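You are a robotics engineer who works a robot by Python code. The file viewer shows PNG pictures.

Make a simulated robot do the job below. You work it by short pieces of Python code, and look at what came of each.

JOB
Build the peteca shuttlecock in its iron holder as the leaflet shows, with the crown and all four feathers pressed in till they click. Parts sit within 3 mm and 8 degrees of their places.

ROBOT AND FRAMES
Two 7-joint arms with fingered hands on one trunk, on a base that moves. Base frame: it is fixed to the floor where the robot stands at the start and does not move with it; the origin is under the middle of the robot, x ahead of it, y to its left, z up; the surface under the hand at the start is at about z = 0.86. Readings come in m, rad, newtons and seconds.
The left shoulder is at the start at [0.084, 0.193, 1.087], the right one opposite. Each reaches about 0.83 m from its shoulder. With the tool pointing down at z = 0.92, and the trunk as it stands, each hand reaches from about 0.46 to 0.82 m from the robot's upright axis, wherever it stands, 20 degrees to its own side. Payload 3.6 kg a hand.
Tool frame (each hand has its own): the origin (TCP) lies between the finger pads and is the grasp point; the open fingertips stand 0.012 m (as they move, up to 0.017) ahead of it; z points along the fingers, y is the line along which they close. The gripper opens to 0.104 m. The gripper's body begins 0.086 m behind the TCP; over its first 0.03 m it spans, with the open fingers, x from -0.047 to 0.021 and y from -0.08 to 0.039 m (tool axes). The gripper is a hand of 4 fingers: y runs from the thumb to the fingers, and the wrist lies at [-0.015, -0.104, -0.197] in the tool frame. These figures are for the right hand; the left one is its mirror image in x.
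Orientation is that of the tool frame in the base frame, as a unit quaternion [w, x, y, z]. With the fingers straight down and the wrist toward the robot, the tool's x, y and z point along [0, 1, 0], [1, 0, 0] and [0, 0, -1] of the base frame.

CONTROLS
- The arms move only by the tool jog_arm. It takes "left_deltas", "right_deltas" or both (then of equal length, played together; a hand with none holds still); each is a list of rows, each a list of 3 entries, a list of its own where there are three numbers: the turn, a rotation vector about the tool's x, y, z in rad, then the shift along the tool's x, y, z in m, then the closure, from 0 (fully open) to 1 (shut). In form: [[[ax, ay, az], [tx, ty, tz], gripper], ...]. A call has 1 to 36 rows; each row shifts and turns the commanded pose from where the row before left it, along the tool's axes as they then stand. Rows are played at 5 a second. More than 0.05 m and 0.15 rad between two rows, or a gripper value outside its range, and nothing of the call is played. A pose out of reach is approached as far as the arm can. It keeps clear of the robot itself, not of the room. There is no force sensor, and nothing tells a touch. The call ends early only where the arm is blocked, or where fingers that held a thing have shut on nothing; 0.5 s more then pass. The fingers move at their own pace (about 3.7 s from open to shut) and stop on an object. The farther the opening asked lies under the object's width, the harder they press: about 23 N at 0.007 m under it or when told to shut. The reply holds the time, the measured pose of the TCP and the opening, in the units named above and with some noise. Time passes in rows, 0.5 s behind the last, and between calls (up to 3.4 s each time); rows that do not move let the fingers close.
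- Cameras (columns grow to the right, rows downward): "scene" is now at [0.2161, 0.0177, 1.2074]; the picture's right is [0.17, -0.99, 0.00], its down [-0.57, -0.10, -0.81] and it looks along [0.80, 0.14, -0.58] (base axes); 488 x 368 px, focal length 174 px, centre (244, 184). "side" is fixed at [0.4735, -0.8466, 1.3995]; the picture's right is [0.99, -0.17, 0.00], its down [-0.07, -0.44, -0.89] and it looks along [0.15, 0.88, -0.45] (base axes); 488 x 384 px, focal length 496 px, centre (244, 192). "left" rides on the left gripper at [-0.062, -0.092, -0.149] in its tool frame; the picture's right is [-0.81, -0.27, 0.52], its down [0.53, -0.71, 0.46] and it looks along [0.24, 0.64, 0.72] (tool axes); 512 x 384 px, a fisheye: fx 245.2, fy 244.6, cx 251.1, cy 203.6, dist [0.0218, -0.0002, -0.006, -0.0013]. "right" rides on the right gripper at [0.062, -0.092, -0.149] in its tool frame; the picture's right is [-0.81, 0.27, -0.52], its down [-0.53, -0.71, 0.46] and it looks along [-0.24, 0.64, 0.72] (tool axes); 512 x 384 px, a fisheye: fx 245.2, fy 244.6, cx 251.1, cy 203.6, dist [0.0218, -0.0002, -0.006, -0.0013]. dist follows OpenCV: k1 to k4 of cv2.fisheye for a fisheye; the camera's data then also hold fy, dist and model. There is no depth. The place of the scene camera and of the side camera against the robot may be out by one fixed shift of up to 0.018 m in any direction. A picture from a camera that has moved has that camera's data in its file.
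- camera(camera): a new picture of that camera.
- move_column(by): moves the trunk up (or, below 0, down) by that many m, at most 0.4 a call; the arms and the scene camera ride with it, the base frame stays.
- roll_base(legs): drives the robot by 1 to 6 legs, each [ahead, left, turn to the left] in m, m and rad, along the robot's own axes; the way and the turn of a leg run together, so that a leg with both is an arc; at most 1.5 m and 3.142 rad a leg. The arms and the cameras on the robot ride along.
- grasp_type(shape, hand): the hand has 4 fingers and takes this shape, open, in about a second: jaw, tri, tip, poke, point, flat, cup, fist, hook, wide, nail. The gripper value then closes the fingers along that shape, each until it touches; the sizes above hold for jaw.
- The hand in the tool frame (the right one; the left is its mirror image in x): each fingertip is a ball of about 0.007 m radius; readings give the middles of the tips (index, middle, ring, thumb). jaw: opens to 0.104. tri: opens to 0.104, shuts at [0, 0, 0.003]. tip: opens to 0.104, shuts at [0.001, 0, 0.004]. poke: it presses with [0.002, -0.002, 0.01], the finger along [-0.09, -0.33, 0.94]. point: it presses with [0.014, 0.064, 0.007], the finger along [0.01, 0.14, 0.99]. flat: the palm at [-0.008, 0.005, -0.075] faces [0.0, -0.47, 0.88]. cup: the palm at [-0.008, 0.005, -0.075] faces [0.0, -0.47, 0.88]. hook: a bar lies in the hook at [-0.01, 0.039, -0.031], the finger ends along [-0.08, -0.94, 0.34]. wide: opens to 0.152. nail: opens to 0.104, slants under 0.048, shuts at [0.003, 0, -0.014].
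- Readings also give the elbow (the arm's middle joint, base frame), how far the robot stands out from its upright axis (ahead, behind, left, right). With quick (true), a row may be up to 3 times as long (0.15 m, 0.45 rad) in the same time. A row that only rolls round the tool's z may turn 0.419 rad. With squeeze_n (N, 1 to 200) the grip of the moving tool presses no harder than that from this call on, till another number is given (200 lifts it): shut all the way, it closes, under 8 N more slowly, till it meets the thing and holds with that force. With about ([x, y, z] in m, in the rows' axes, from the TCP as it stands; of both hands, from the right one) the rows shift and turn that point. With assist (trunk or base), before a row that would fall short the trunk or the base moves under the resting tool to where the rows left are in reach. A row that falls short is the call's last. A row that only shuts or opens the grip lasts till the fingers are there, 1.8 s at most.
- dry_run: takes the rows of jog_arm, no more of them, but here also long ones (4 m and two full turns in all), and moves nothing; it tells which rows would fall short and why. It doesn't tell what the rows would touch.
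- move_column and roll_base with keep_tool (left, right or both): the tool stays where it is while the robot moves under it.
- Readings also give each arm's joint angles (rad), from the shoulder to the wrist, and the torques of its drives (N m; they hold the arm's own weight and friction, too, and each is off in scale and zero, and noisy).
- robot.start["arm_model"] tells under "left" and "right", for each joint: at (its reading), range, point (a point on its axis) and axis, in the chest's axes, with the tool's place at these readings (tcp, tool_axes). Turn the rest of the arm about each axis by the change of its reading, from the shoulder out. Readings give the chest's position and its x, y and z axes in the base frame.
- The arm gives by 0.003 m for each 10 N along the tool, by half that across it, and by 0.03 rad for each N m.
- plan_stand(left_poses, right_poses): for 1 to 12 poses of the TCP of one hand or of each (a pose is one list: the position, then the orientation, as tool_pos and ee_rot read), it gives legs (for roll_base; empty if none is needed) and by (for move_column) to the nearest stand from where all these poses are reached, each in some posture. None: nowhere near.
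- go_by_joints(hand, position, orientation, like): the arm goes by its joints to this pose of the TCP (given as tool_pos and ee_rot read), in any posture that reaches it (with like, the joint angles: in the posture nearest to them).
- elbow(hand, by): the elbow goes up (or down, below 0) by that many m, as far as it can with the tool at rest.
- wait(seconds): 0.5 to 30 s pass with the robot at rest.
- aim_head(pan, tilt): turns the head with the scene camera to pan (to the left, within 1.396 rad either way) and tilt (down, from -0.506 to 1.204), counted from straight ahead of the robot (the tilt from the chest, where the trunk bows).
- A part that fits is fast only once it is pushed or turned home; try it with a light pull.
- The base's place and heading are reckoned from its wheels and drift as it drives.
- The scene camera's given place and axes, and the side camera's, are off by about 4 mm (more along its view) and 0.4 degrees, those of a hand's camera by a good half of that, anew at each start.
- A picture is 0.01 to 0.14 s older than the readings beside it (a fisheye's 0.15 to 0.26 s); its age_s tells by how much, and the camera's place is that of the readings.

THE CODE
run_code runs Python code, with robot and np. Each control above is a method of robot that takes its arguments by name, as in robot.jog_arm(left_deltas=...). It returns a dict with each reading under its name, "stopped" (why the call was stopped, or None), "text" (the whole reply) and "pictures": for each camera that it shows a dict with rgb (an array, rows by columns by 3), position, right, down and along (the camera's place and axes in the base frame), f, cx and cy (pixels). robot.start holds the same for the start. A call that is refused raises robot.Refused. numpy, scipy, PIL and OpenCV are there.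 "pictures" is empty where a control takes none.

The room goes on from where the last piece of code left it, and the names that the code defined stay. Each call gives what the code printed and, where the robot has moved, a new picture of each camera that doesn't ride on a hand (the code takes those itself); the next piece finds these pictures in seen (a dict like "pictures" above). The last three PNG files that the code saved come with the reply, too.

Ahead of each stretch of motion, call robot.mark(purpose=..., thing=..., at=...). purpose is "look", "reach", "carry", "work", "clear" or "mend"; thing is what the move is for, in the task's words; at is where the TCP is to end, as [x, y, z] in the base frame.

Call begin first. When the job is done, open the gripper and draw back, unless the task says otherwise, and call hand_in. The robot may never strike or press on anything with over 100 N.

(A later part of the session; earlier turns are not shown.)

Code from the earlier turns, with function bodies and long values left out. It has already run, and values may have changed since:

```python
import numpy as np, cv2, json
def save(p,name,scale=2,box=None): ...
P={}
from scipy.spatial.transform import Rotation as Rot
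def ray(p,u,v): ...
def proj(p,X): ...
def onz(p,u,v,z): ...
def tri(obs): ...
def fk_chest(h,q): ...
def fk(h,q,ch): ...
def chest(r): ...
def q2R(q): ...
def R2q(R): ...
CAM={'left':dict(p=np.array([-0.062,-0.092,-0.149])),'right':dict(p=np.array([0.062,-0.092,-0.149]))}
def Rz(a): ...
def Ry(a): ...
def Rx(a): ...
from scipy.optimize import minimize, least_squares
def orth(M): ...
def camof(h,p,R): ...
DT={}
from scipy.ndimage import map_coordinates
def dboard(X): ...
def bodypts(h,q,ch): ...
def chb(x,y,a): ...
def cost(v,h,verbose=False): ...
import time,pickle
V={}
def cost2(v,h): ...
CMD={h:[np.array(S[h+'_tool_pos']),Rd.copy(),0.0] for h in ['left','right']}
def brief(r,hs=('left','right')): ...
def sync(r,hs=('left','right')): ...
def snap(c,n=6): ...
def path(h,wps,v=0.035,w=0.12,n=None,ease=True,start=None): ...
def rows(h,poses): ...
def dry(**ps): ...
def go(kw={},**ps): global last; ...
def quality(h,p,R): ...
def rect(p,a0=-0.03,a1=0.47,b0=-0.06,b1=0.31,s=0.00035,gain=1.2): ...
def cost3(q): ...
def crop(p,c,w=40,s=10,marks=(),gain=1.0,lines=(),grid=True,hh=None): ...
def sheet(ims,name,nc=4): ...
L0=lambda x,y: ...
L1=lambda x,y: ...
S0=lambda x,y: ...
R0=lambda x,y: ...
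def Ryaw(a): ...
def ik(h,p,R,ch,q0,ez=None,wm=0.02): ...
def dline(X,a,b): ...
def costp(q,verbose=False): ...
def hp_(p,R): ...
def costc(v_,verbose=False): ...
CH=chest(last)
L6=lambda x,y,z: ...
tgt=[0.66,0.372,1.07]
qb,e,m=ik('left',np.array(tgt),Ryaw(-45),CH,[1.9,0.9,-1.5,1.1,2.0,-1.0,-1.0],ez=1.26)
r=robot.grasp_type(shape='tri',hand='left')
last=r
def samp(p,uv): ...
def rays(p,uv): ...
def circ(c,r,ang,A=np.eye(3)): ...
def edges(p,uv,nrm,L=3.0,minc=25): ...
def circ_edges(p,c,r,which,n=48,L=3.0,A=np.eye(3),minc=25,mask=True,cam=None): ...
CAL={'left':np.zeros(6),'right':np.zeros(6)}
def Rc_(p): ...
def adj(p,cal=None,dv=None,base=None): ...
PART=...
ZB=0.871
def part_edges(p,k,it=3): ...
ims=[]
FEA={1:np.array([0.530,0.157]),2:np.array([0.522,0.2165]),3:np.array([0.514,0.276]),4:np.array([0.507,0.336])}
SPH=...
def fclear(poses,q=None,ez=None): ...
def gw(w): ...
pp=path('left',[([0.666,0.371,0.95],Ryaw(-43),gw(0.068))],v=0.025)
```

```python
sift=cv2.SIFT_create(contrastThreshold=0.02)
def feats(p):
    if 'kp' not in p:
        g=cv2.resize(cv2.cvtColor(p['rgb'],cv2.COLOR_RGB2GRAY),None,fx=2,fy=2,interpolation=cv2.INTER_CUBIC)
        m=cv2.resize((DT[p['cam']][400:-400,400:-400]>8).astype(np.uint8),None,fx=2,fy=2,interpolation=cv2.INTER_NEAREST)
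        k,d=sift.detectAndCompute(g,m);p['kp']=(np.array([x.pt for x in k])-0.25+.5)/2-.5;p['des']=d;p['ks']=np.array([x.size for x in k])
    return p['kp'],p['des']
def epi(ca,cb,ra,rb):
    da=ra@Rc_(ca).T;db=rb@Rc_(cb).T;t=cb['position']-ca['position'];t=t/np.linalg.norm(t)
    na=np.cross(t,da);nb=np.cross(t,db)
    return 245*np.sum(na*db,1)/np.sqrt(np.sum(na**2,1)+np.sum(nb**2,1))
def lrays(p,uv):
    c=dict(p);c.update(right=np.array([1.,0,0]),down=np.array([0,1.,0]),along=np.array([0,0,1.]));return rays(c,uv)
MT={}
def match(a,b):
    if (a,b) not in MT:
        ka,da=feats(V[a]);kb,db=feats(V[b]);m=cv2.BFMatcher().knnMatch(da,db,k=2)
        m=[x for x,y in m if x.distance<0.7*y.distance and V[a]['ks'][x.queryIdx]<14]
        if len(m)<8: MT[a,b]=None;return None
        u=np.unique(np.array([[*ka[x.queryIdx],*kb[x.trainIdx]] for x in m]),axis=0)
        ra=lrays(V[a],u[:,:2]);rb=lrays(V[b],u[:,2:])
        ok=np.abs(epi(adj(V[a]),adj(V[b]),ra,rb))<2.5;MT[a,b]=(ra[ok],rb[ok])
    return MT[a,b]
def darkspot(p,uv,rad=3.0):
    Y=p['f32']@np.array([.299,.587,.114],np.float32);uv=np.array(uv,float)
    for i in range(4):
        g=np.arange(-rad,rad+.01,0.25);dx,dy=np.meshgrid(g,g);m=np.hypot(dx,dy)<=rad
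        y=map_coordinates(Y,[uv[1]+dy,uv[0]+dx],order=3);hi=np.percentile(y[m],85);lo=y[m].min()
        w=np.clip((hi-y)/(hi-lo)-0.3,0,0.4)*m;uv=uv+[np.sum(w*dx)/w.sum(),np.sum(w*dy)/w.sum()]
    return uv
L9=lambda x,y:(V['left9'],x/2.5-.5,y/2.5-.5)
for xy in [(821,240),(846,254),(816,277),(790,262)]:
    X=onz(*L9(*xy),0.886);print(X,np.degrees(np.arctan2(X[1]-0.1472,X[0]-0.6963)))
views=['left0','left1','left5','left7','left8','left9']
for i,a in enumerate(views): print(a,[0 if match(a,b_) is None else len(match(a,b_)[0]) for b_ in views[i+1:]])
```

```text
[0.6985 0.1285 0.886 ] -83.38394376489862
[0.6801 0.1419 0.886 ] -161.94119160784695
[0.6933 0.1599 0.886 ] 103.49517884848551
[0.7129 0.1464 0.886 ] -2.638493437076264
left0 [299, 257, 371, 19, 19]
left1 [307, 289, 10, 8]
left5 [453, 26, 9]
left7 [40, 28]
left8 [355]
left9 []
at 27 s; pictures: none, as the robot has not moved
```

```python
CRH=[np.radians(9),0.016]
STAND={'left0':0,'left1':1,'left5':1}
PRES={}
def bundle(views,extra=None,verbose=True):
    global ZB,CRH
    names=list(PART);ED=[];HO=[]
    for vn in views:
        cam=adj(V[vn])
        for k in PRES.get(vn,names):
            for z,a,e,n in part_edges(V[vn],k): ED.append((vn,names.index(k),z,a,e,n))
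            if k=='crown':
                x,y,r_,t_=PART[k];uv=proj(cam,circ([x,y,ZB+t_],CRH[1],CRH[0]+np.arange(4)*np.pi/2))
                s=np.array([darkspot(V[vn],u,3.5) for u in uv]);d=np.median(s-uv,0)
                HO.append((vn,np.array([darkspot(V[vn],u+d,np.clip(0.0055*245/np.linalg.norm(cam['position']-[x,y,ZB]),2.5,8)) for u in uv])))
    prs=[(a,b_) for i,a in enumerate(views) for b_ in views[i+1:] if np.linalg.norm(V[a]['position']-V[b_]['position'])>0.02 and match(a,b_) is not None and len(match(a,b_)[0])>5]
    nv=len(views)
    def unpack(v):
        cal=v[:6];dv=v[6:6+6*nv].reshape(-1,6);o=6+6*nv;bs=v[o:o+6].reshape(2,3);o+=6
        pt=v[o:o+20].reshape(5,4);o+=20;return cal,dv,bs,pt,v[o],v[o+1:o+3],v[o+3]
    def f(v,parts=False):
        cal,dv,bs,pt,zb,crh,bias=unpack(v)
        C={vn:adj(V[vn],cal,dv[i],bs[STAND[vn]] if vn in STAND else np.zeros(3)) for i,vn in enumerate(views)}
        e1=np.concatenate([np.sum((proj(C[vn],circ([pt[k,0],pt[k,1],zb+z*pt[k,3]],pt[k,2],a))-e)*n,1)+bias for vn,k,z,a,e,n in ED])
        e2=np.concatenate([(proj(C[vn],circ([pt[4,0],pt[4,1],zb+pt[4,3]],crh[1],crh[0]+np.arange(4)*np.pi/2))-s).ravel() for vn,s in HO])
        e3=np.concatenate([epi(C[a],C[b_],*MT[a,b_]) for a,b_ in prs])
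        if parts: return e1,e2,e3
        rob=lambda e,s:np.sign(e)*np.sqrt(np.log1p((e/s)**2))
        o=[rob(e1,0.5),rob(e2,0.3),rob(e3,0.4),cal[:3]/0.0025,cal[3:]/0.0045,dv[:,:3].ravel()/0.0005,dv[:,3:].ravel()/0.0015,(bs/[0.005,0.005,0.01]).ravel(),[bias/0.2]]
        if extra: o.append(extra(cal,C))
        return np.concatenate(o)
    v0=np.r_[CAL['left'],np.concatenate([V[vn].get('dv',np.zeros(6)) for vn in views]),V['left0'].get('base',np.zeros(3)),V['left1'].get('base',np.zeros(3)),np.array([PART[k] for k in names]).ravel(),ZB,CRH,0]
    sc=np.full(len(v0),0.001);sc[-1]=0.2;sc[-3]=0.02
    o=least_squares(f,v0,x_scale=sc,max_nfev=25)
    cal,dv,bs,pt,zb,crh,bias=unpack(o.x);sd=unpack(np.sqrt(np.abs(np.diag(np.linalg.pinv(o.jac.T@o.jac)))))
    CAL['left']=cal;ZB=zb;CRH=crh
    for i,vn in enumerate(views):
        V[vn]['dv']=dv[i]
        if vn in STAND: V[vn]['base']=bs[STAND[vn]]
    for i,k in enumerate(names): PART[k]=list(pt[i])
    print('cal',cal*1000,'sd',sd[0]*1000);print('dv',np.round(dv*1000,1));print('base',bs*1000);print('ZB',zb,sd[4],'crh',np.degrees(crh[0]),crh[1],'bias',bias)
    for i,k in enumerate(names): print(k,pt[i],sd[3][i])
    print([round(float(np.median(np.abs(e))*1.48),3) for e in f(o.x,True)])
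t0=time.time();bundle(views);bundle(views);print(time.time()-t0)
```

```text
cal [ 3.2347 -1.09    0.0619 -2.7795 -0.4354 -1.439 ] sd [1.1199 1.1179 2.4994 1.417  1.3032 4.2037]
dv [[ 0.  -0.  -0.5 -1.8  1.4  0.3]
 [ 0.2  0.4  0.3  0.5  0.8 -0.3]
 [-0.1 -0.4  0.7 -0.5 -0.2  0.3]
 [-0.2  0.  -0.6 -0.3  0.2  0.6]
 [ 0.7  0.1 -0.2 -0.6 -2.4 -0.7]
 [-0.5 -0.1  0.2 -0.  -0.7 -0.2]]
base [[ 1.6703 -2.6114  5.1856]
 [ 0.608   0.7011  1.1357]]
ZB 0.8763710082690104 0.002709448216036273 crh 9.397491329848734 0.016026846013087348 bias 0.06778444885291178
green [0.6816 0.3021 0.0252 0.0055] [0.001  0.001  0.0002 0.0005]
yellow [0.5833 0.3331 0.0237 0.0101] [0.001  0.001  0.0002 0.0008]
blue [0.6396 0.2236 0.0251 0.0061] [0.0009 0.0009 0.0002 0.0004]
red [0.662  0.3754 0.0256 0.0131] [0.0012 0.001  0.0002 0.0006]
crown [0.6945 0.1521 0.0227 0.0148] [0.001  0.001  0.0002 0.0003]
[0.206, 0.087, 0.122]
cal [ 3.2723 -1.008   0.06   -2.7455 -0.3174 -1.464 ] sd [1.1191 1.1178 2.4994 1.4135 1.3011 4.2039]
dv [[ 0.  -0.  -0.5 -1.8  1.4  0.3]
 [ 0.1  0.4  0.3  0.5  0.8 -0.3]
 [-0.1 -0.4  0.7 -0.5 -0.2  0.3]
 [-0.2  0.  -0.6 -0.3  0.2  0.7]
 [ 0.6  0.1 -0.2 -0.5 -2.4 -0.7]
 [-0.5 -0.1  0.3  0.1 -0.7 -0.3]]
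base [[ 1.7013 -2.61    5.2426]
 [ 0.6207  0.6842  1.2068]]
ZB 0.8765417456588045 0.00270896242904496 crh 9.398026088950461 0.016019854753634793 bias 0.10849812000237077
green [0.6816 0.3022 0.0253 0.0055] [0.001  0.001  0.0002 0.0004]
yellow [0.5834 0.3332 0.0237 0.0103] [0.001  0.001  0.0002 0.0008]
blue [0.6396 0.2237 0.0252 0.0061] [0.0009 0.0009 0.0002 0.0004]
red [0.6619 0.3755 0.0257 0.0131] [0.0012 0.001  0.0002 0.0006]
crown [0.6945 0.1522 0.0229 0.0147] [0.0009 0.001  0.0002 0.0003]
[0.205, 0.081, 0.123]
12.225203275680542
at 27 s; pictures: none, as the robot has not moved
```

```python
def toolcam(h,cal=None):
    cal=CAL[h] if cal is None else cal
    c={k:v for k,v in P[h].items() if k!='rgb'};R=Rot.from_rotvec(cal[3:]).as_matrix()@CAM[h]['R']
    c.update(position=CAM[h]['p']+cal[:3],right=R[:,0],down=R[:,1],along=R[:,2]);return c
def ball(c,X,r):
    d=np.array(X)-c['position'];d/=np.linalg.norm(d);a=np.cross(d,[1,0,0.1]);a/=np.linalg.norm(a)
    return proj(c,circ(X,r,np.linspace(0,2*np.pi,40),np.stack([a,np.cross(d,a),d],1)))
for h in ['left','right']:
    o=[];Rs=[]
    for vn,p in V.items():
        if p['cam']==h:
            R=q2R(p['r'][h+'_ee_rot']);o.append(R.T@(p['position']-p['r'][h+'_tool_pos']));Rs.append(R.T@Rc_(p))
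    print(h,np.array(o));Rm=orth(np.mean(Rs,0));print(Rot.from_matrix(Rm@CAM[h]['R'].T).as_rotvec())
ims=[]
for vn in ['left7','left9']:
    p=V[vn];c=toolcam('left');c0=toolcam('left',np.zeros(6));tips=p['r']['left_fingertips']
    ims.append(crop(p,proj(c,np.mean(tips[:2],0))+[-5,-5],70,10,lines=[ball(c,t_,0.007) for t_ in tips],gain=1.8,hh=56))
    ims.append(crop(p,proj(c,tips[3])+[-5,-5],70,10,lines=[ball(c,t_,0.007) for t_ in tips],gain=1.5,hh=56))
sheet(ims,'a.png',2)
print(tri([(adj(V['left0']),841/2-.5,177/2-.5),(adj(V['left7']),900/2-.5,282/2-.5),(adj(V['left8']),908/2.5-.5,236/2.5-.5),(adj(V['left9']),892/2.5-.5,118/2.5-.5),(adj(V['left1']),1177/2.5-.5,324/2.5-.5)]))
```

```text
left [[-0.0608 -0.0932 -0.1492]
 [-0.0619 -0.0921 -0.1483]
 [-0.0614 -0.0929 -0.1485]
 [-0.0613 -0.09   -0.1483]
 [-0.0611 -0.092  -0.1495]
 [-0.062  -0.0932 -0.1491]
 [-0.0613 -0.0917 -0.1493]]
[ 0.001  -0.0015 -0.    ]
right [[ 0.0625 -0.0928 -0.1478]
 [ 0.0605 -0.0921 -0.1474]
 [ 0.0618 -0.0909 -0.1492]
 [ 0.0613 -0.0912 -0.1469]
 [ 0.0614 -0.0918 -0.1484]
 [ 0.0622 -0.0931 -0.1498]
 [ 0.0622 -0.0927 -0.1487]
 [ 0.0614 -0.0917 -0.1484]
 [ 0.0611 -0.0919 -0.1484]]
[ 0.     -0.0004  0.0003]
(array([ 0.6892, -0.0353,  0.8707]), [0.0004, 0.0003, 0.0003, 0.001, 0.0001])
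at 27 s; pictures: a.png
```

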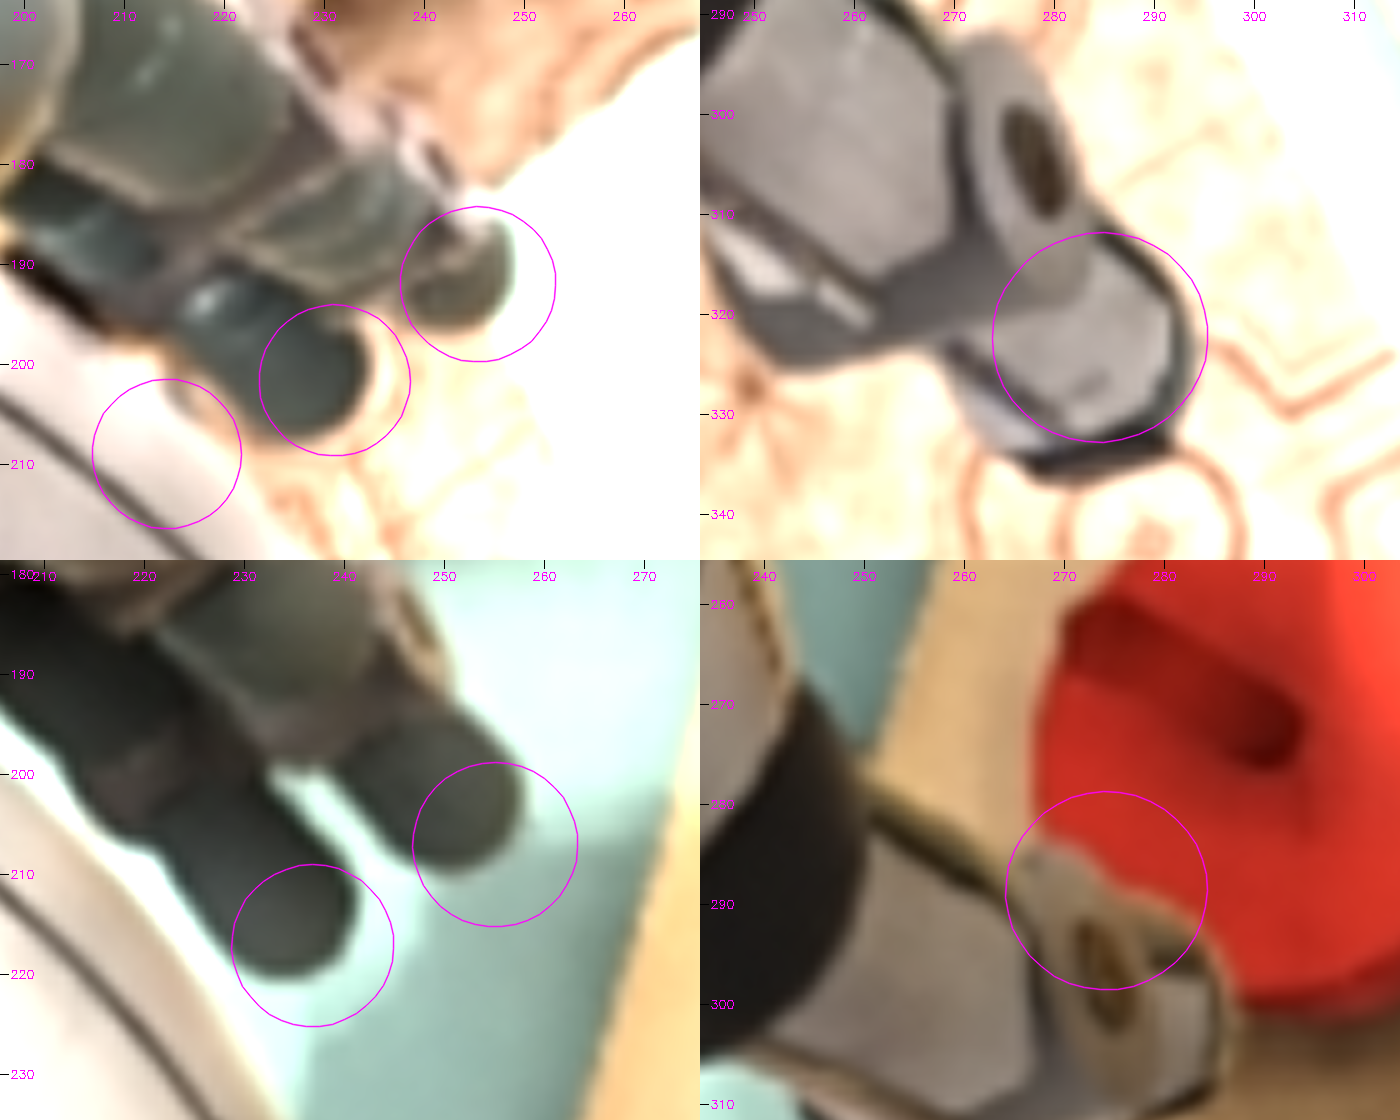

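```python
print([k for k in robot.dry_run(left_deltas=[[[0,0,0],[0,0,0.001],CMD['left'][2]]])])
def hold(h,g,n=1): return [[CMD[h][0].copy(),CMD[h][1].copy(),g] for _ in range(n)]
tg=[0.6619,0.3755,0.888]
robot.mark(purpose='reach',thing='red base of the peteca',at=tg)
pp=path('left',[([0.6619,0.3755,0.915],),(tg,)],v=0.016);fclear(pp)
go(left=pp);print(last['left_fingertips'],last['left_elbow'])
for c in ['side','left']: V[c+'10']=snap(c)
p=V['left10'];c=toolcam('left')
sheet([crop(p,(270,255),130,6,lines=[ball(c,t_,0.007) for t_ in last['left_fingertips']],gain=1.3),crop(V['side10'],(238,150),65,11)],'a.png')
```

```text
['stopped', 'text', 'every row is in reach', 'left fingertips at the last pose, as now bent (base frame)', 'pictures']
feather clearance mm: 61(0) 53(0) 44(0) 36(0) 33(0) 32(0)
t 28.9 stopped None base [0.067, -0.0032, 0.049] chest [0.108, 0.0007, 1.2266]
left [0.662, 0.3761, 0.8887] err mm [0.1 0.6 0.7] deg [-0.09  0.21 -0.33] w 0.07 q [1.674, 0.883, -1.482, 0.922, 2.058, -0.92, -1.012] tau [11.02, 2.56, 8.76, 0.6, 0.49, 0.47, 0.12]
["left joints allow a turn about the tool's z of: [0.349, -0.349]"]
[[-0.0092, 0.0426, 0.0046], [0.0087, 0.042, 0.004], [0.0251, -0.0073, -0.0554], [0.0, -0.0431, 0.0026]] [0.3158, 0.4266, 1.1539]
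at 29 s; pictures: scene, side, a.png
```

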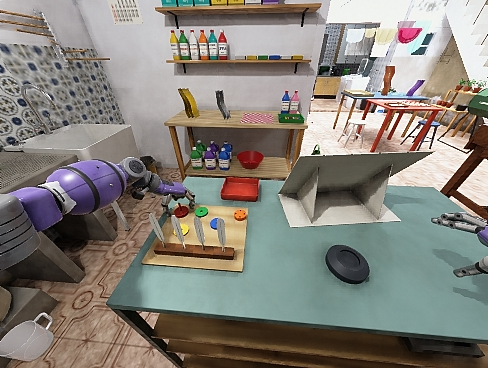

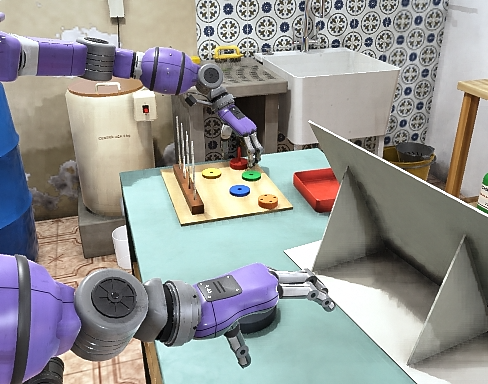

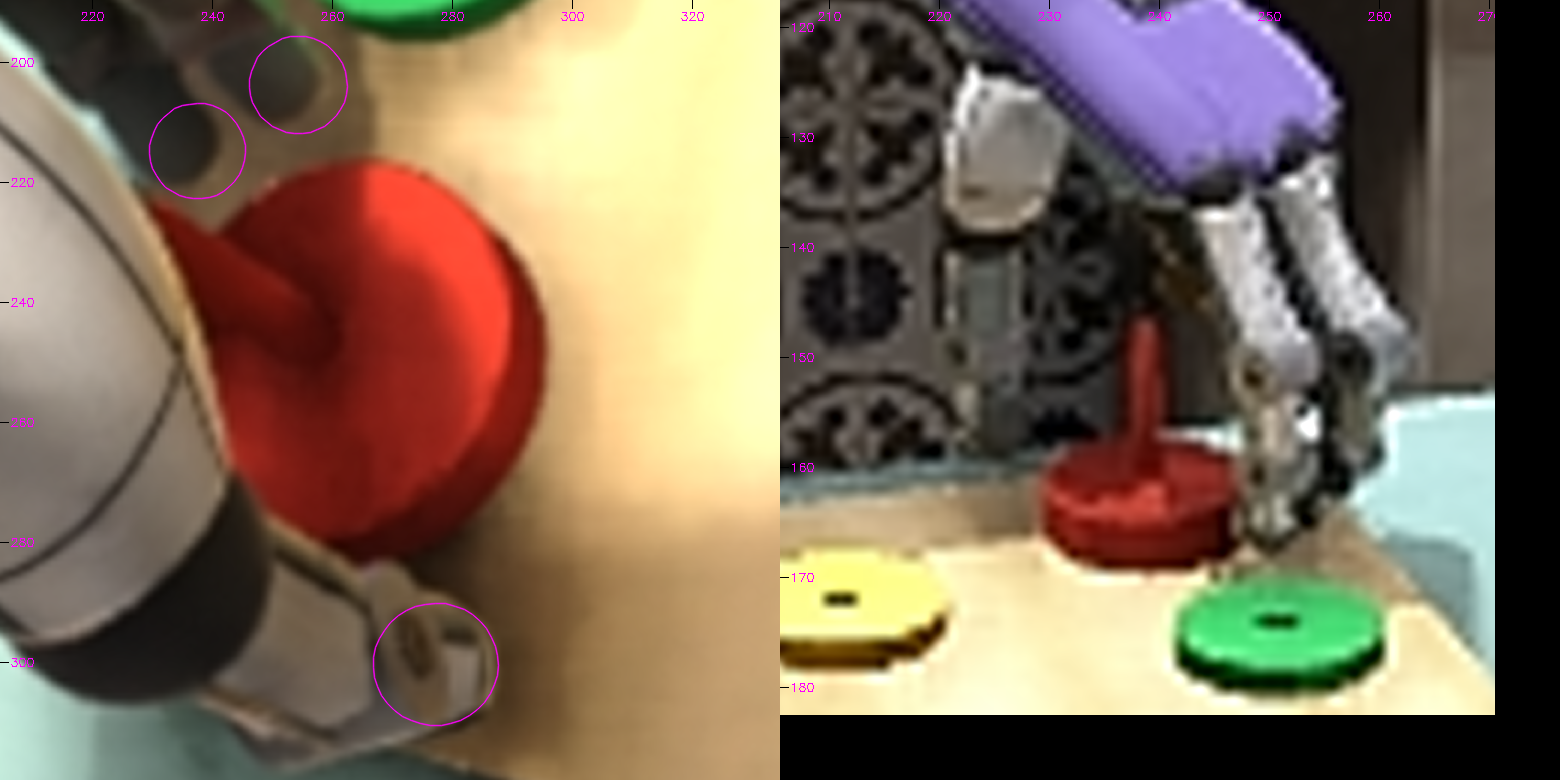

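```python
for k in ['green','yellow','blue']: PART[k][2:]=[0.025,0.006]
PART['red'][2:]=[0.025,0.0135]
ps=V['side6']
pts=[([*PART['green'][:2],ZB+0.005],darkspot(ps,S0(811,596)[1:],2.5)),([*PART['yellow'][:2],ZB+0.005],darkspot(ps,S0(492,580)[1:],2.5)),([*PART['blue'][:2],ZB+0.005],darkspot(ps,S0(717,712)[1:],2.5))]
hs=circ([*PART['crown'][:2],ZB+PART['crown'][3]],CRH[1],CRH[0]+np.arange(4)*np.pi/2)
for X,xy in zip(hs,[(998,779),(925,763),(892,796),(966,812)]): pts.append((X,darkspot(ps,S0(*xy)[1:],1.8)))
pts.append(([0.6892,-0.0353,0.8707],np.array([852/3-.5,752/3-.5])))
def f(v): return np.r_[np.concatenate([proj(adj(ps,dv=v),X)-u for X,u in pts])/0.25,v[:3]/0.012,v[3:]/0.008]
o=least_squares(f,np.zeros(6),x_scale=0.001);SDV=o.x;print(o.x,o.fun)
cs=adj(V['side10'],dv=SDV)
R=q2R(last['left_ee_rot']);tp=np.array(last['left_tool_pos'])
W=[tp+R@np.array(t_) for t_ in last['left_fingertips']]
ims=[crop(V['side10'],(240,158),50,14,lines=[ball(cs,w,0.007) for w in W],gain=1.3,hh=40)]
for vn in ['side8']:
    r_=V[vn]['r'];R=q2R(r_['left_ee_rot']);W2=[np.array(r_['left_tool_pos'])+R@np.array(t_) for t_ in r_['left_fingertips']]
    ims.append(crop(V[vn],proj(cs,r_['left_tool_pos']),50,14,lines=[ball(cs,w,0.007) for w in W2],gain=1.3,hh=40))
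r_=V['side0']['r'];cs0=adj(V['side0'],dv=SDV);B=Rot.from_rotvec([0,0,V['left0']['base'][2]]).as_matrix();bb=np.r_[V['left0']['base'][:2],0]
for h,w_,s_ in [('left',70,10),('right',116,6)]:
    R=q2R(r_[h+'_ee_rot']);W2=[B@(np.array(r_[h+'_tool_pos'])+R@np.array(t_))+bb for t_ in r_[h+'_fingertips']]
    ims.append(crop(V['side0'],proj(cs0,r_[h+'_tool_pos']),w_,s_,lines=[ball(cs0,w,0.007) for w in W2],gain=1.3,hh=w_//2))
sheet(ims,'a.png',2)
```

```text
[ 0.0013  0.0124  0.0158 -0.0027 -0.0101  0.0062] [ 0.327   2.1966  0.9973 -0.8983 -0.1473  2.1496 -0.4803 -1.0881 -0.4292 -1.3739 -0.6457 -1.3686 -0.6401 -0.692   1.0013  1.0565  0.1096  1.0292  1.3201 -0.3397 -1.2622  0.7763]
at 29 s; pictures: a.png
```

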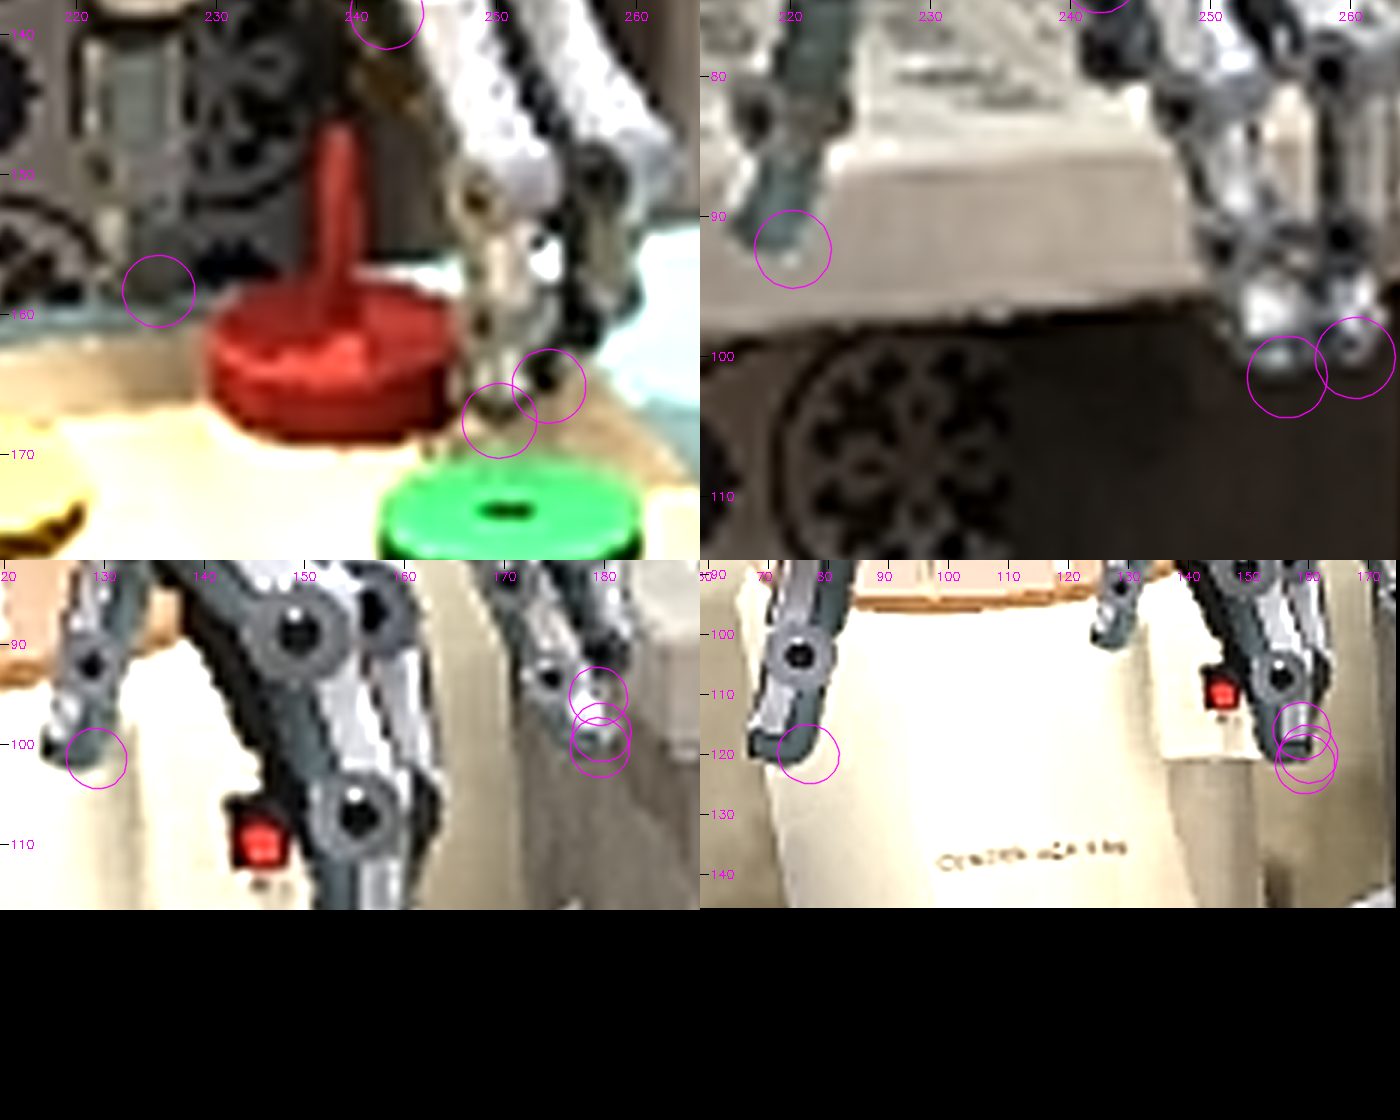

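```python
def Jv(r,h='left'):
    p_,R_,pts,axs=fk(h,r[h+'_joint angles'],chest(r));return np.cross(axs,p_-pts)
def force(r,r0,h='left'):
    dt=np.array(r[h+'_joint torques'])-r0[h+'_joint torques'];w=1/np.array([.6,.6,.5,.4,.12,.12,.08])
    return -np.linalg.lstsq(Jv(r,h)*w[:,None],dt*w,rcond=None)[0]
r0=last
r=go(left=path('left',[([0.6619,0.3755,0.883],)],n=2));print(r['left_fingertips'],force(r,r0))
```

```text
t 29.6 stopped None base [0.067, -0.0032, 0.049] chest [0.108, 0.0007, 1.2266]
left [0.662, 0.3761, 0.8845] err mm [0.1 0.6 1.5] deg [-0.09  0.21 -0.33] w 0.07 q [1.663, 0.876, -1.478, 0.913, 2.061, -0.915, -1.021] tau [11.11, 2.47, 8.48, 0.17, 0.61, 0.52, 0.06]
["left joints allow a turn about the tool's z of: [0.349, -0.349]"]
[[-0.0092, 0.0426, 0.0046], [0.0087, 0.042, 0.004], [0.0251, -0.0073, -0.0554], [0.0, -0.0431, 0.0026]] [-0.2789  0.0123  0.0194]
at 30 s; pictures: scene, side
```

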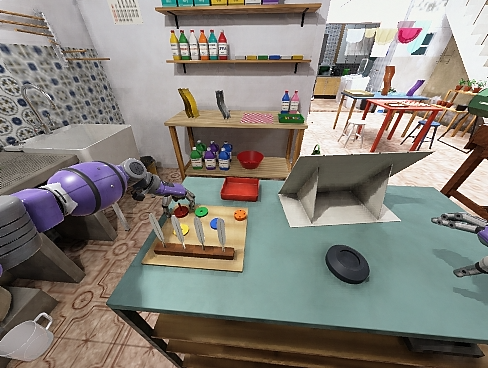

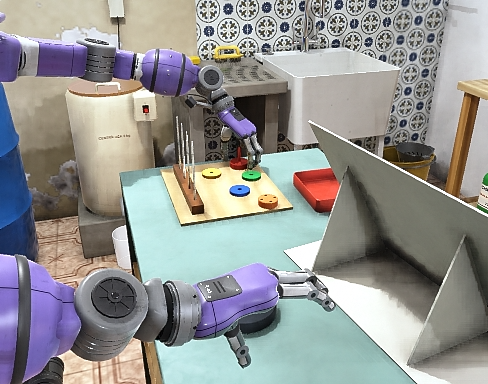

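```python
V['left11']=snap('left')
r=go(kw=dict(squeeze_n=10),left=hold('left',gw(0.038),3));print(r['left_fingertips'],force(r,r0))
V['left12']=snap('left')
c=toolcam('left')
sheet([crop(V[vn],(270,255),120,6,lines=[ball(c,t_,0.007) for t_ in V[vn]['r']['left_fingertips']],gain=1.3) for vn in ['left11','left12']],'a.png')
print(V['left10']['position'],V['left11']['position'],V['left12']['position'])
```

```text
t 31.3 stopped None base [0.067, -0.0032, 0.049] chest [0.108, 0.0007, 1.2266]
left [0.662, 0.3761, 0.8844] err mm [0.1 0.6 1.4] deg [-0.05  0.11 -0.33] w 0.0438 q [1.663, 0.876, -1.478, 0.913, 2.059, -0.915, -1.021] tau [11.37, 2.86, 8.62, 0.51, 0.58, 0.44, 0.07]
["left joints allow a turn about the tool's z of: [0.349, -0.349]"]
[[-0.0096, 0.0277, 0.0039], [0.0085, 0.0283, 0.0036], [0.0247, -0.0072, -0.0637], [0.0001, -0.0313, 0.0032]] [ 0.3383 -0.1401 -0.7185]
[0.5531 0.3943 1.0371] [0.553  0.3942 1.0331] [0.5529 0.3942 1.033 ]
at 31 s; pictures: scene, side, a.png
```

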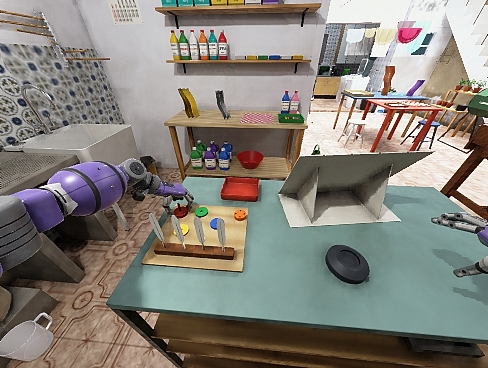

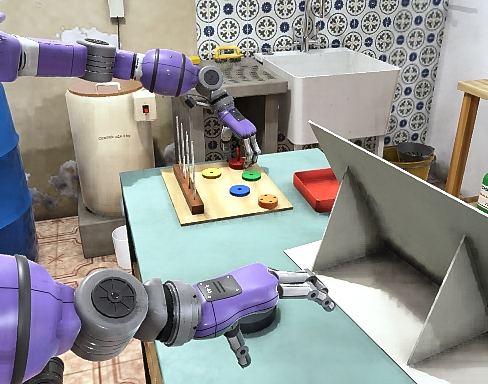

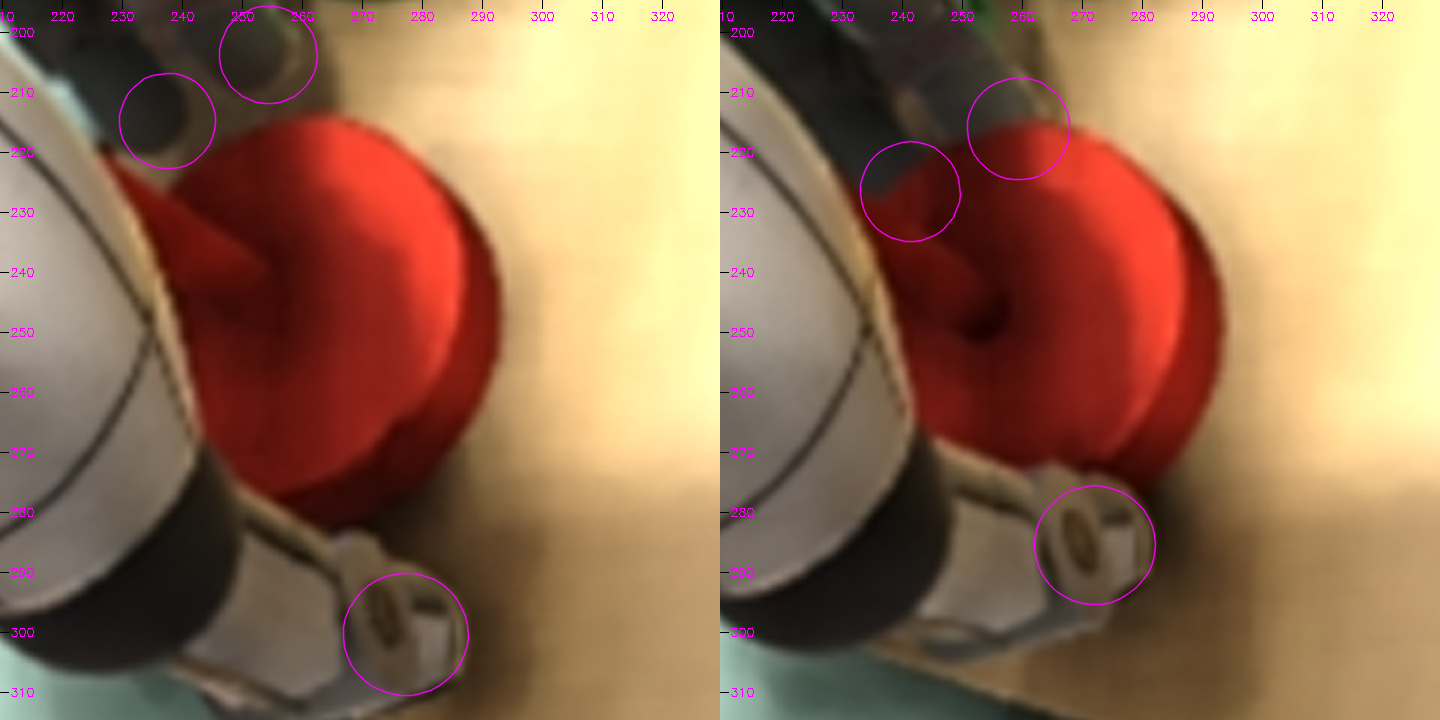

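```python
X,e=tri([(adj(V['left8']),1024/2.5-.5,108/2.5-.5),(V['right7'],86/2-.5,408/2-.5),(adj(V['side6'],dv=SDV),731/3-.5,881/3-.5)]);print(X,e)
HC=X
robot.mark(purpose='carry',thing='red base of the peteca',at=[float(HC[0]),float(HC[1]),0.905])
pp=path('left',[([0.6619,0.3755,0.92],),([0.66,0.36,0.975],)],v=0.025)
r=go(left=pp);print(r['left_fingertips'])
for c in ['side','left']: V[c+'13']=snap(c)
sheet([crop(V[vn],(270,255),120,6,gain=1.3) for vn in ['left12','left13']],'a.png')
```

```text
[ 0.5791 -0.1971  0.9012] [0.0013, 0.0033, 0.0038]
t 33.1 stopped None base [0.067, -0.0032, 0.049] chest [0.1079, 0.0008, 1.2269]
left [0.659, 0.3595, 0.9747] err mm [-1.  -0.5 -0.3] deg [-0.05  0.11 -0.23] w 0.0438 q [1.88, 0.963, -1.56, 1.117, 2.002, -0.993, -0.803] tau [10.49, 0.79, 10.97, 0.2, 0.28, 0.59, 0.11]
["left joints allow a turn about the tool's z of: [0.524, -2.967]"]
[[-0.0096, 0.0277, 0.0039], [0.0086, 0.028, 0.0026], [0.0258, -0.0052, -0.0652], [0.0001, -0.0313, 0.0032]]
at 33 s; pictures: scene, side, a.png
```

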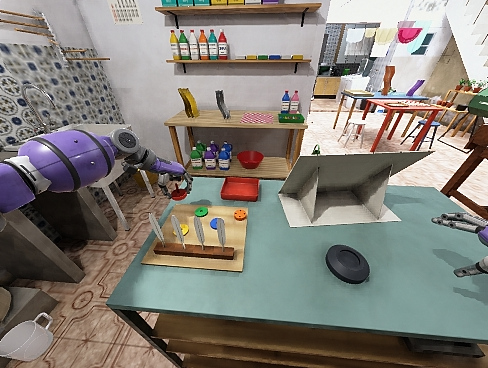

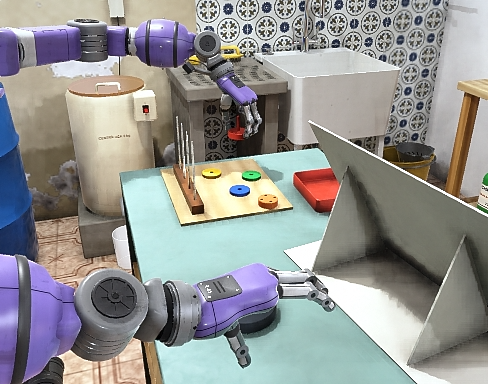

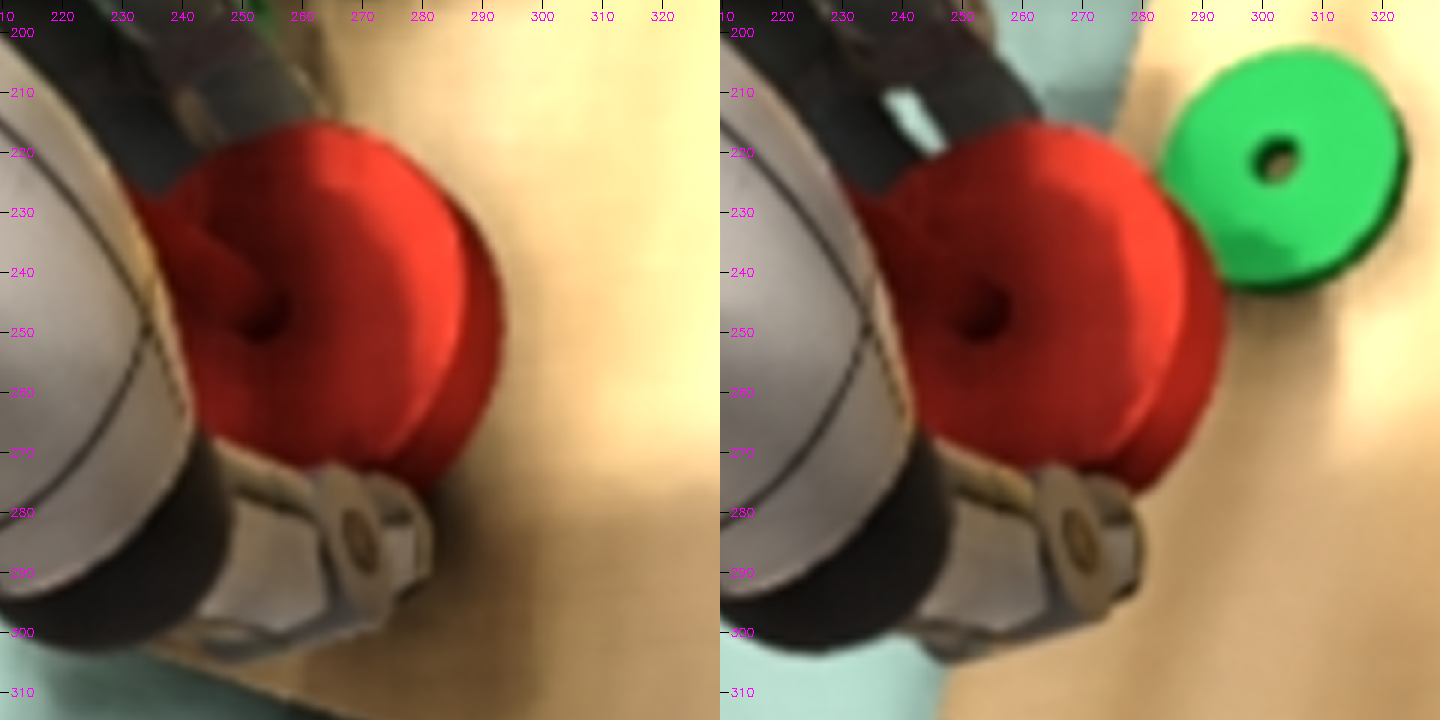

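```python
HPL=np.array([[-0.02,0.06,0.01],[0.03,0.06,0.01],[0,-0.05,0.01],[-0.02,0.065,-0.04],[0.047,0.06,-0.05],[0.047,0.02,-0.12],[-0.02,0.02,-0.12]])
def sclear(poses): print('stand clearance',[int(dboard(x[0]+HPL@x[1].T).min()*1000) for x in poses])
pp=path('left',[([0.635,0.15,1.01],),([0.595,-0.05,1.015],),([0.579,-0.195,1.0],)],v=0.04)
fclear(pp,ez=1.2);sclear(pp);t=dry(left=pp)['text'];assert 'every row' in t
r=go(left=pp);print(r['left_fingertips'],r['left_elbow'])
for c in ['side','left','right']: V[c+'14']=snap(c)
save(V['left14'],'a.png',2);save(V['right14'],'b.png',2)
```

```text
feather clearance mm: 78(0) 81(0) 87(3) 81(4) 71(4) 61(4) 51(4) 41(4) 49(4) 74(4) 106(4) 118(10) 125(11) 128(14) 128(14) 130(14) 131(14)
stand clearance [317, 293, 259, 226, 194, 163, 136, 115, 101, 80, 71, 79, 92, 106, 120, 130, 135]
every row is in reach
left fingertips at the last pose, as now bent (base frame): [[0.594, -0.221, 0.996], [0.606, -0.208, 0.997], [0.593, -0.173, 1.065], [0.557, -0.174, 0.997]]
t 37.0 stopped None base [0.067, -0.0032, 0.049] chest [0.1086, 0.0014, 1.2263]
left [0.5791, -0.1951, 1.0005] err mm [ 0.1 -0.1  0.5] deg [-0.05  0.11 -0.23] w 0.0438 q [2.035, -0.063, -1.705, 1.365, 1.213, -0.944, 0.784] tau [11.78, 0.85, 10.34, -0.47, -0.56, 0.79, 0.14]
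["left joints allow a turn about the tool's z of: [1.222, -1.047]"]
[[-0.0096, 0.0277, 0.0039], [0.0086, 0.028, 0.0026], [0.0258, -0.0052, -0.0652], [0.0001, -0.0313, 0.0032]] [0.4271, 0.1595, 1.2301]
at 37 s; pictures: scene, side, a.png, b.png
```

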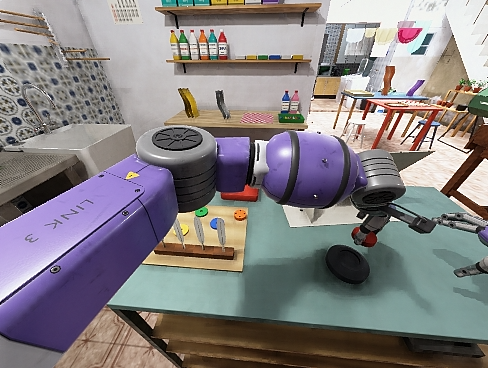

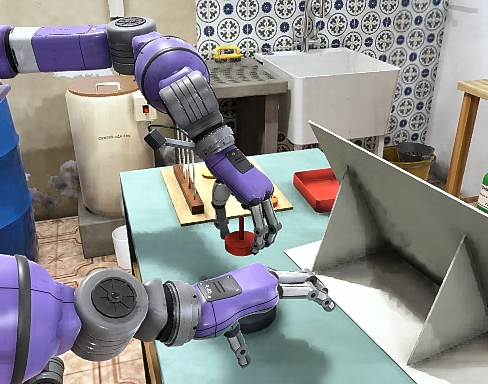

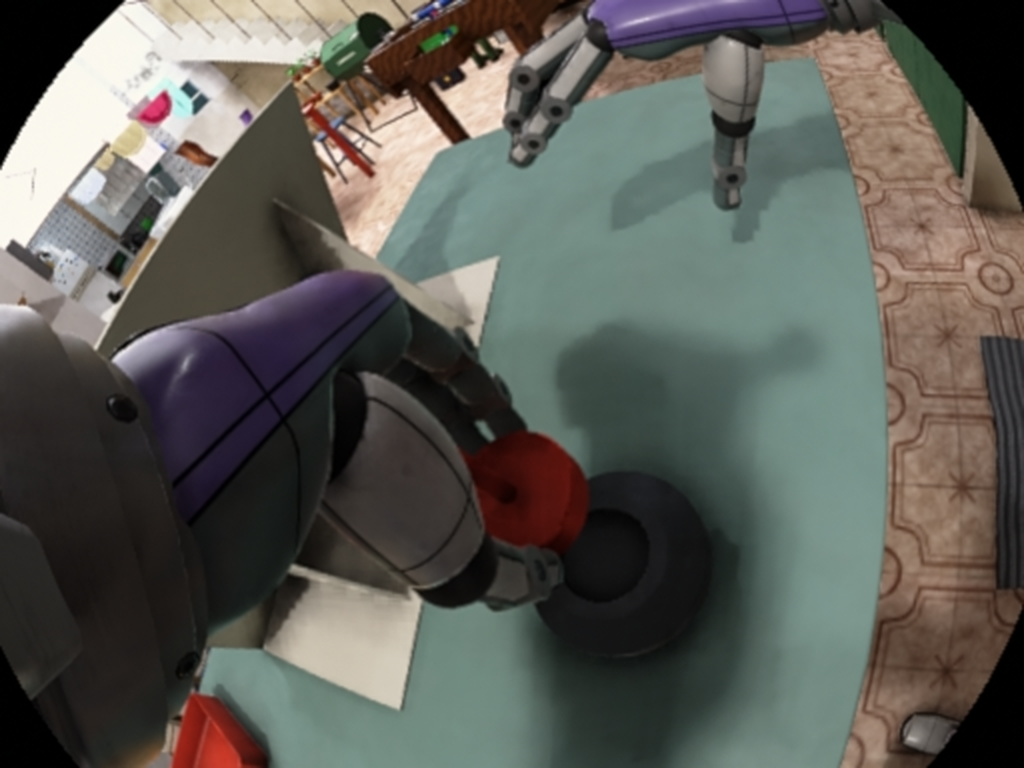

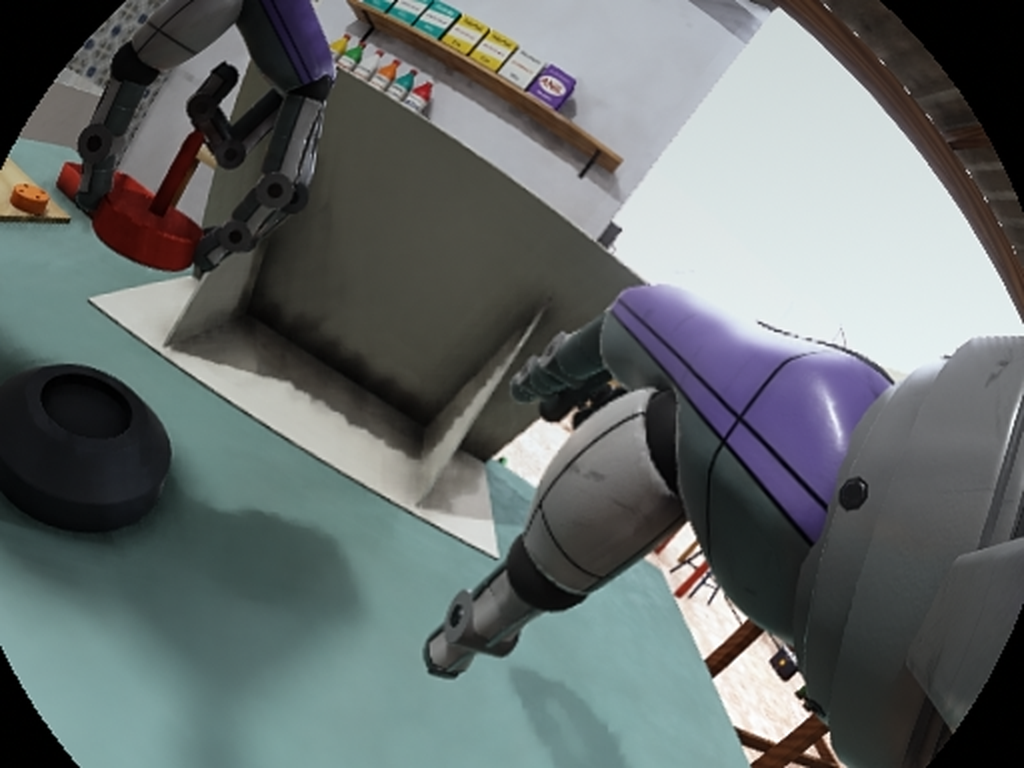

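```python
def toolpose(c,h='left'):
    """tool pose implied by an adjusted hand camera"""
    tc=toolcam(h);R=Rc_(c)@Rc_(tc).T;return c['position']-R@tc['position'],R
def fit(par,obs,pts=(),Ls=(4,3,2,1.5),show=None,quiet=False,scale=None,gain=1.5,extra=None):
    """par: name->(init,prior sd); obs: (view, fn(P)->(cam,c,r,A), which, opts)"""
    keys=list(par);sz=[np.size(par[k][0]) for k in keys];v0=np.concatenate([np.ravel(par[k][0]) for k in keys]).astype(float)
    sd=np.concatenate([np.broadcast_to(par[k][1],(s,)) for k,s in zip(keys,sz)]);ix=np.r_[0,np.cumsum(sz)]
    U=lambda v:{k:(v[ix[i]:ix[i+1]] if sz[i]>1 else v[ix[i]]) for i,k in enumerate(keys)}
    v=v0.copy()
    for L in Ls:
        E=[]
        for vn,fn,which,op in obs:
            cam,c,r_,A=fn(U(v));a,e,n=circ_edges(V[vn],np.array(c),r_,which,n=op.get('n',64),L=min(L,op.get('L',9)),A=A,minc=op.get('minc',8),cam=cam,mask=False)
            if 'keep' in op and len(a): k=op['keep'](e);a,e,n=a[k],e[k],n[k]
            if len(a)>1: E.append((vn,fn,a,e,n))
        def f(v_):
            Q=U(v_);o=[]
            for vn,fn,a,e,n in E:
                cam,c,r_,A=fn(Q);d=np.sum((proj(cam,circ(c,r_,a,A))-e)*n,1);o.append(np.sign(d)*np.sqrt(np.log1p((d/(L/3.5))**2)))
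            for vn,fn,uv,s in pts:
                cam,X=fn(Q);o.append(np.ravel(proj(cam,X)-uv)/s)
            if extra: o.append(np.ravel(extra(Q)))
            return np.concatenate(o+[(v_-v0)/sd])
        o=least_squares(f,v,x_scale=sd,max_nfev=20);v=o.x
    Q=U(v);SD=U(np.sqrt(np.diag(np.linalg.inv(o.jac.T@o.jac))))
    if not quiet:
        for k in keys: print(k,np.round(Q[k]*1000,2),'+-',np.round(SD[k]*1000,2))
    if show:
        ims=[]
        for vn in dict.fromkeys([x[0] for x in obs]+[x[0] for x in pts]):
            ls=[]
            for v2,fn,which,op in obs:
                if v2==vn: cam,c,r_,A=fn(Q);ls.append(proj(cam,circ(c,r_,np.linspace(0,2*np.pi,60),A)))
            mk=[e for v2,fn,a,e,n in E if v2==vn]+[np.atleast_2d(uv) for v2,fn,uv,s in pts if v2==vn]
            for v2,fn,uv,s in pts:
                if v2==vn and not ls:
                    for u in np.atleast_2d(proj(*fn(Q))): ls.append(u+0.6*np.array([[1,0],[0,1],[-1,0],[0,-1],[1,0]]))
            al=np.vstack(ls);lo,hi=al.min(0),al.max(0);w=int(max(hi-lo))+16
            ims.append(crop(V[vn],(lo+hi)/2,w,max(1,(scale or 640)//w),marks=np.vstack(mk) if mk else (),lines=ls,gain=gain))
        sheet(ims,show,2)
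    return Q
I3=np.eye(3)
def notthumb(e):
    return np.array([cv2.pointPolygonTest(np.array([(150,150),(232,222),(245,266),(266,269),(283,274),(285,300),(150,320)],np.float32),(float(x),float(y)),True)<-1.5 for x,y in e])
cL14=adj(V['left14']);tp14,tR14=toolpose(cL14);TC=toolcam('left');cS=adj(V['side6'],dv=SDV);cL8=adj(V['left8'])
tp12,tR12=toolpose(adj(V['left12']));print(tp12,tp14)
zin=tp12[2]-ZB
cR=lambda Q,vn:adj(V[vn],cal=Q['rc'])
par=dict(H=([0.579,-0.195,0.903],0.01),r=(0.0265,0.002),R=(0.055,0.005),zt=(0.870,0.002),rc=(np.zeros(6),[.003]*3+[.006]*3),b=([0,-0.001,zin],[.003,.003,.0005]),rb=(0.025,0.0005),tb=(0.0135,0.001))
obs=[('left14',lambda Q:(cL14,Q['H'],Q['r'],I3),'all',dict(minc=4,keep=lambda e:np.hypot(e[:,0]-258,e[:,1]-250)>41)),
('left14',lambda Q:(cL14,[*Q['H'][:2],Q['zt']],Q['R'],I3),'near',{}),
('left14',lambda Q:(cL14,tp14+tR14@Q['b'],Q['rb'],I3),'near',dict(keep=notthumb)),
('left14',lambda Q:(cL14,tp14+tR14@Q['b']+[0,0,Q['tb']],Q['rb'],I3),'all',dict(keep=notthumb)),
('right14',lambda Q:(cR(Q,'right14'),Q['H'],Q['r'],I3),'all',dict(minc=4)),
('right14',lambda Q:(cR(Q,'right14'),[*Q['H'][:2],Q['zt']],Q['R'],I3),'near',{}),
('right14',lambda Q:(cR(Q,'right14'),tp14+tR14@Q['b'],Q['rb'],I3),'near',{}),
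('right14',lambda Q:(cR(Q,'right14'),tp14+tR14@Q['b']+[0,0,Q['tb']],Q['rb'],I3),'all',dict(minc=4)),
('side6',lambda Q:(cS,Q['H'],Q['r'],I3),'all',dict(n=12,L=2)),
('left8',lambda Q:(cL8,[*Q['H'][:2],Q['zt']],Q['R'],I3),'near',dict(n=16))]
Q=fit(par,obs,Ls=(6,4,3,2,1.5),show='a.png',gain=2.2,scale=760)
print('base bottom now',tp14+tR14@Q['b'])
```

```text
[0.6616 0.3762 0.8834] [ 0.5788 -0.1961  1.    ]
H [ 579.61 -194.65  902.57] +- [0.2  0.09 0.35]
r 26.37 +- 0.08
R 54.8 +- 0.21
zt 868.01 +- 0.5
rc [ 2.32  2.94 -3.83  0.02 -6.22 -6.09] +- [1.11 0.82 0.8  2.3  3.63 4.72]
b [-1.24 -2.12  7.73] +- [0.21 0.23 0.32]
rb 24.57 +- 0.14
tb 15.36 +- 0.13
base bottom now [ 0.5764 -0.1955  0.9922]
at 37 s; pictures: a.png
```

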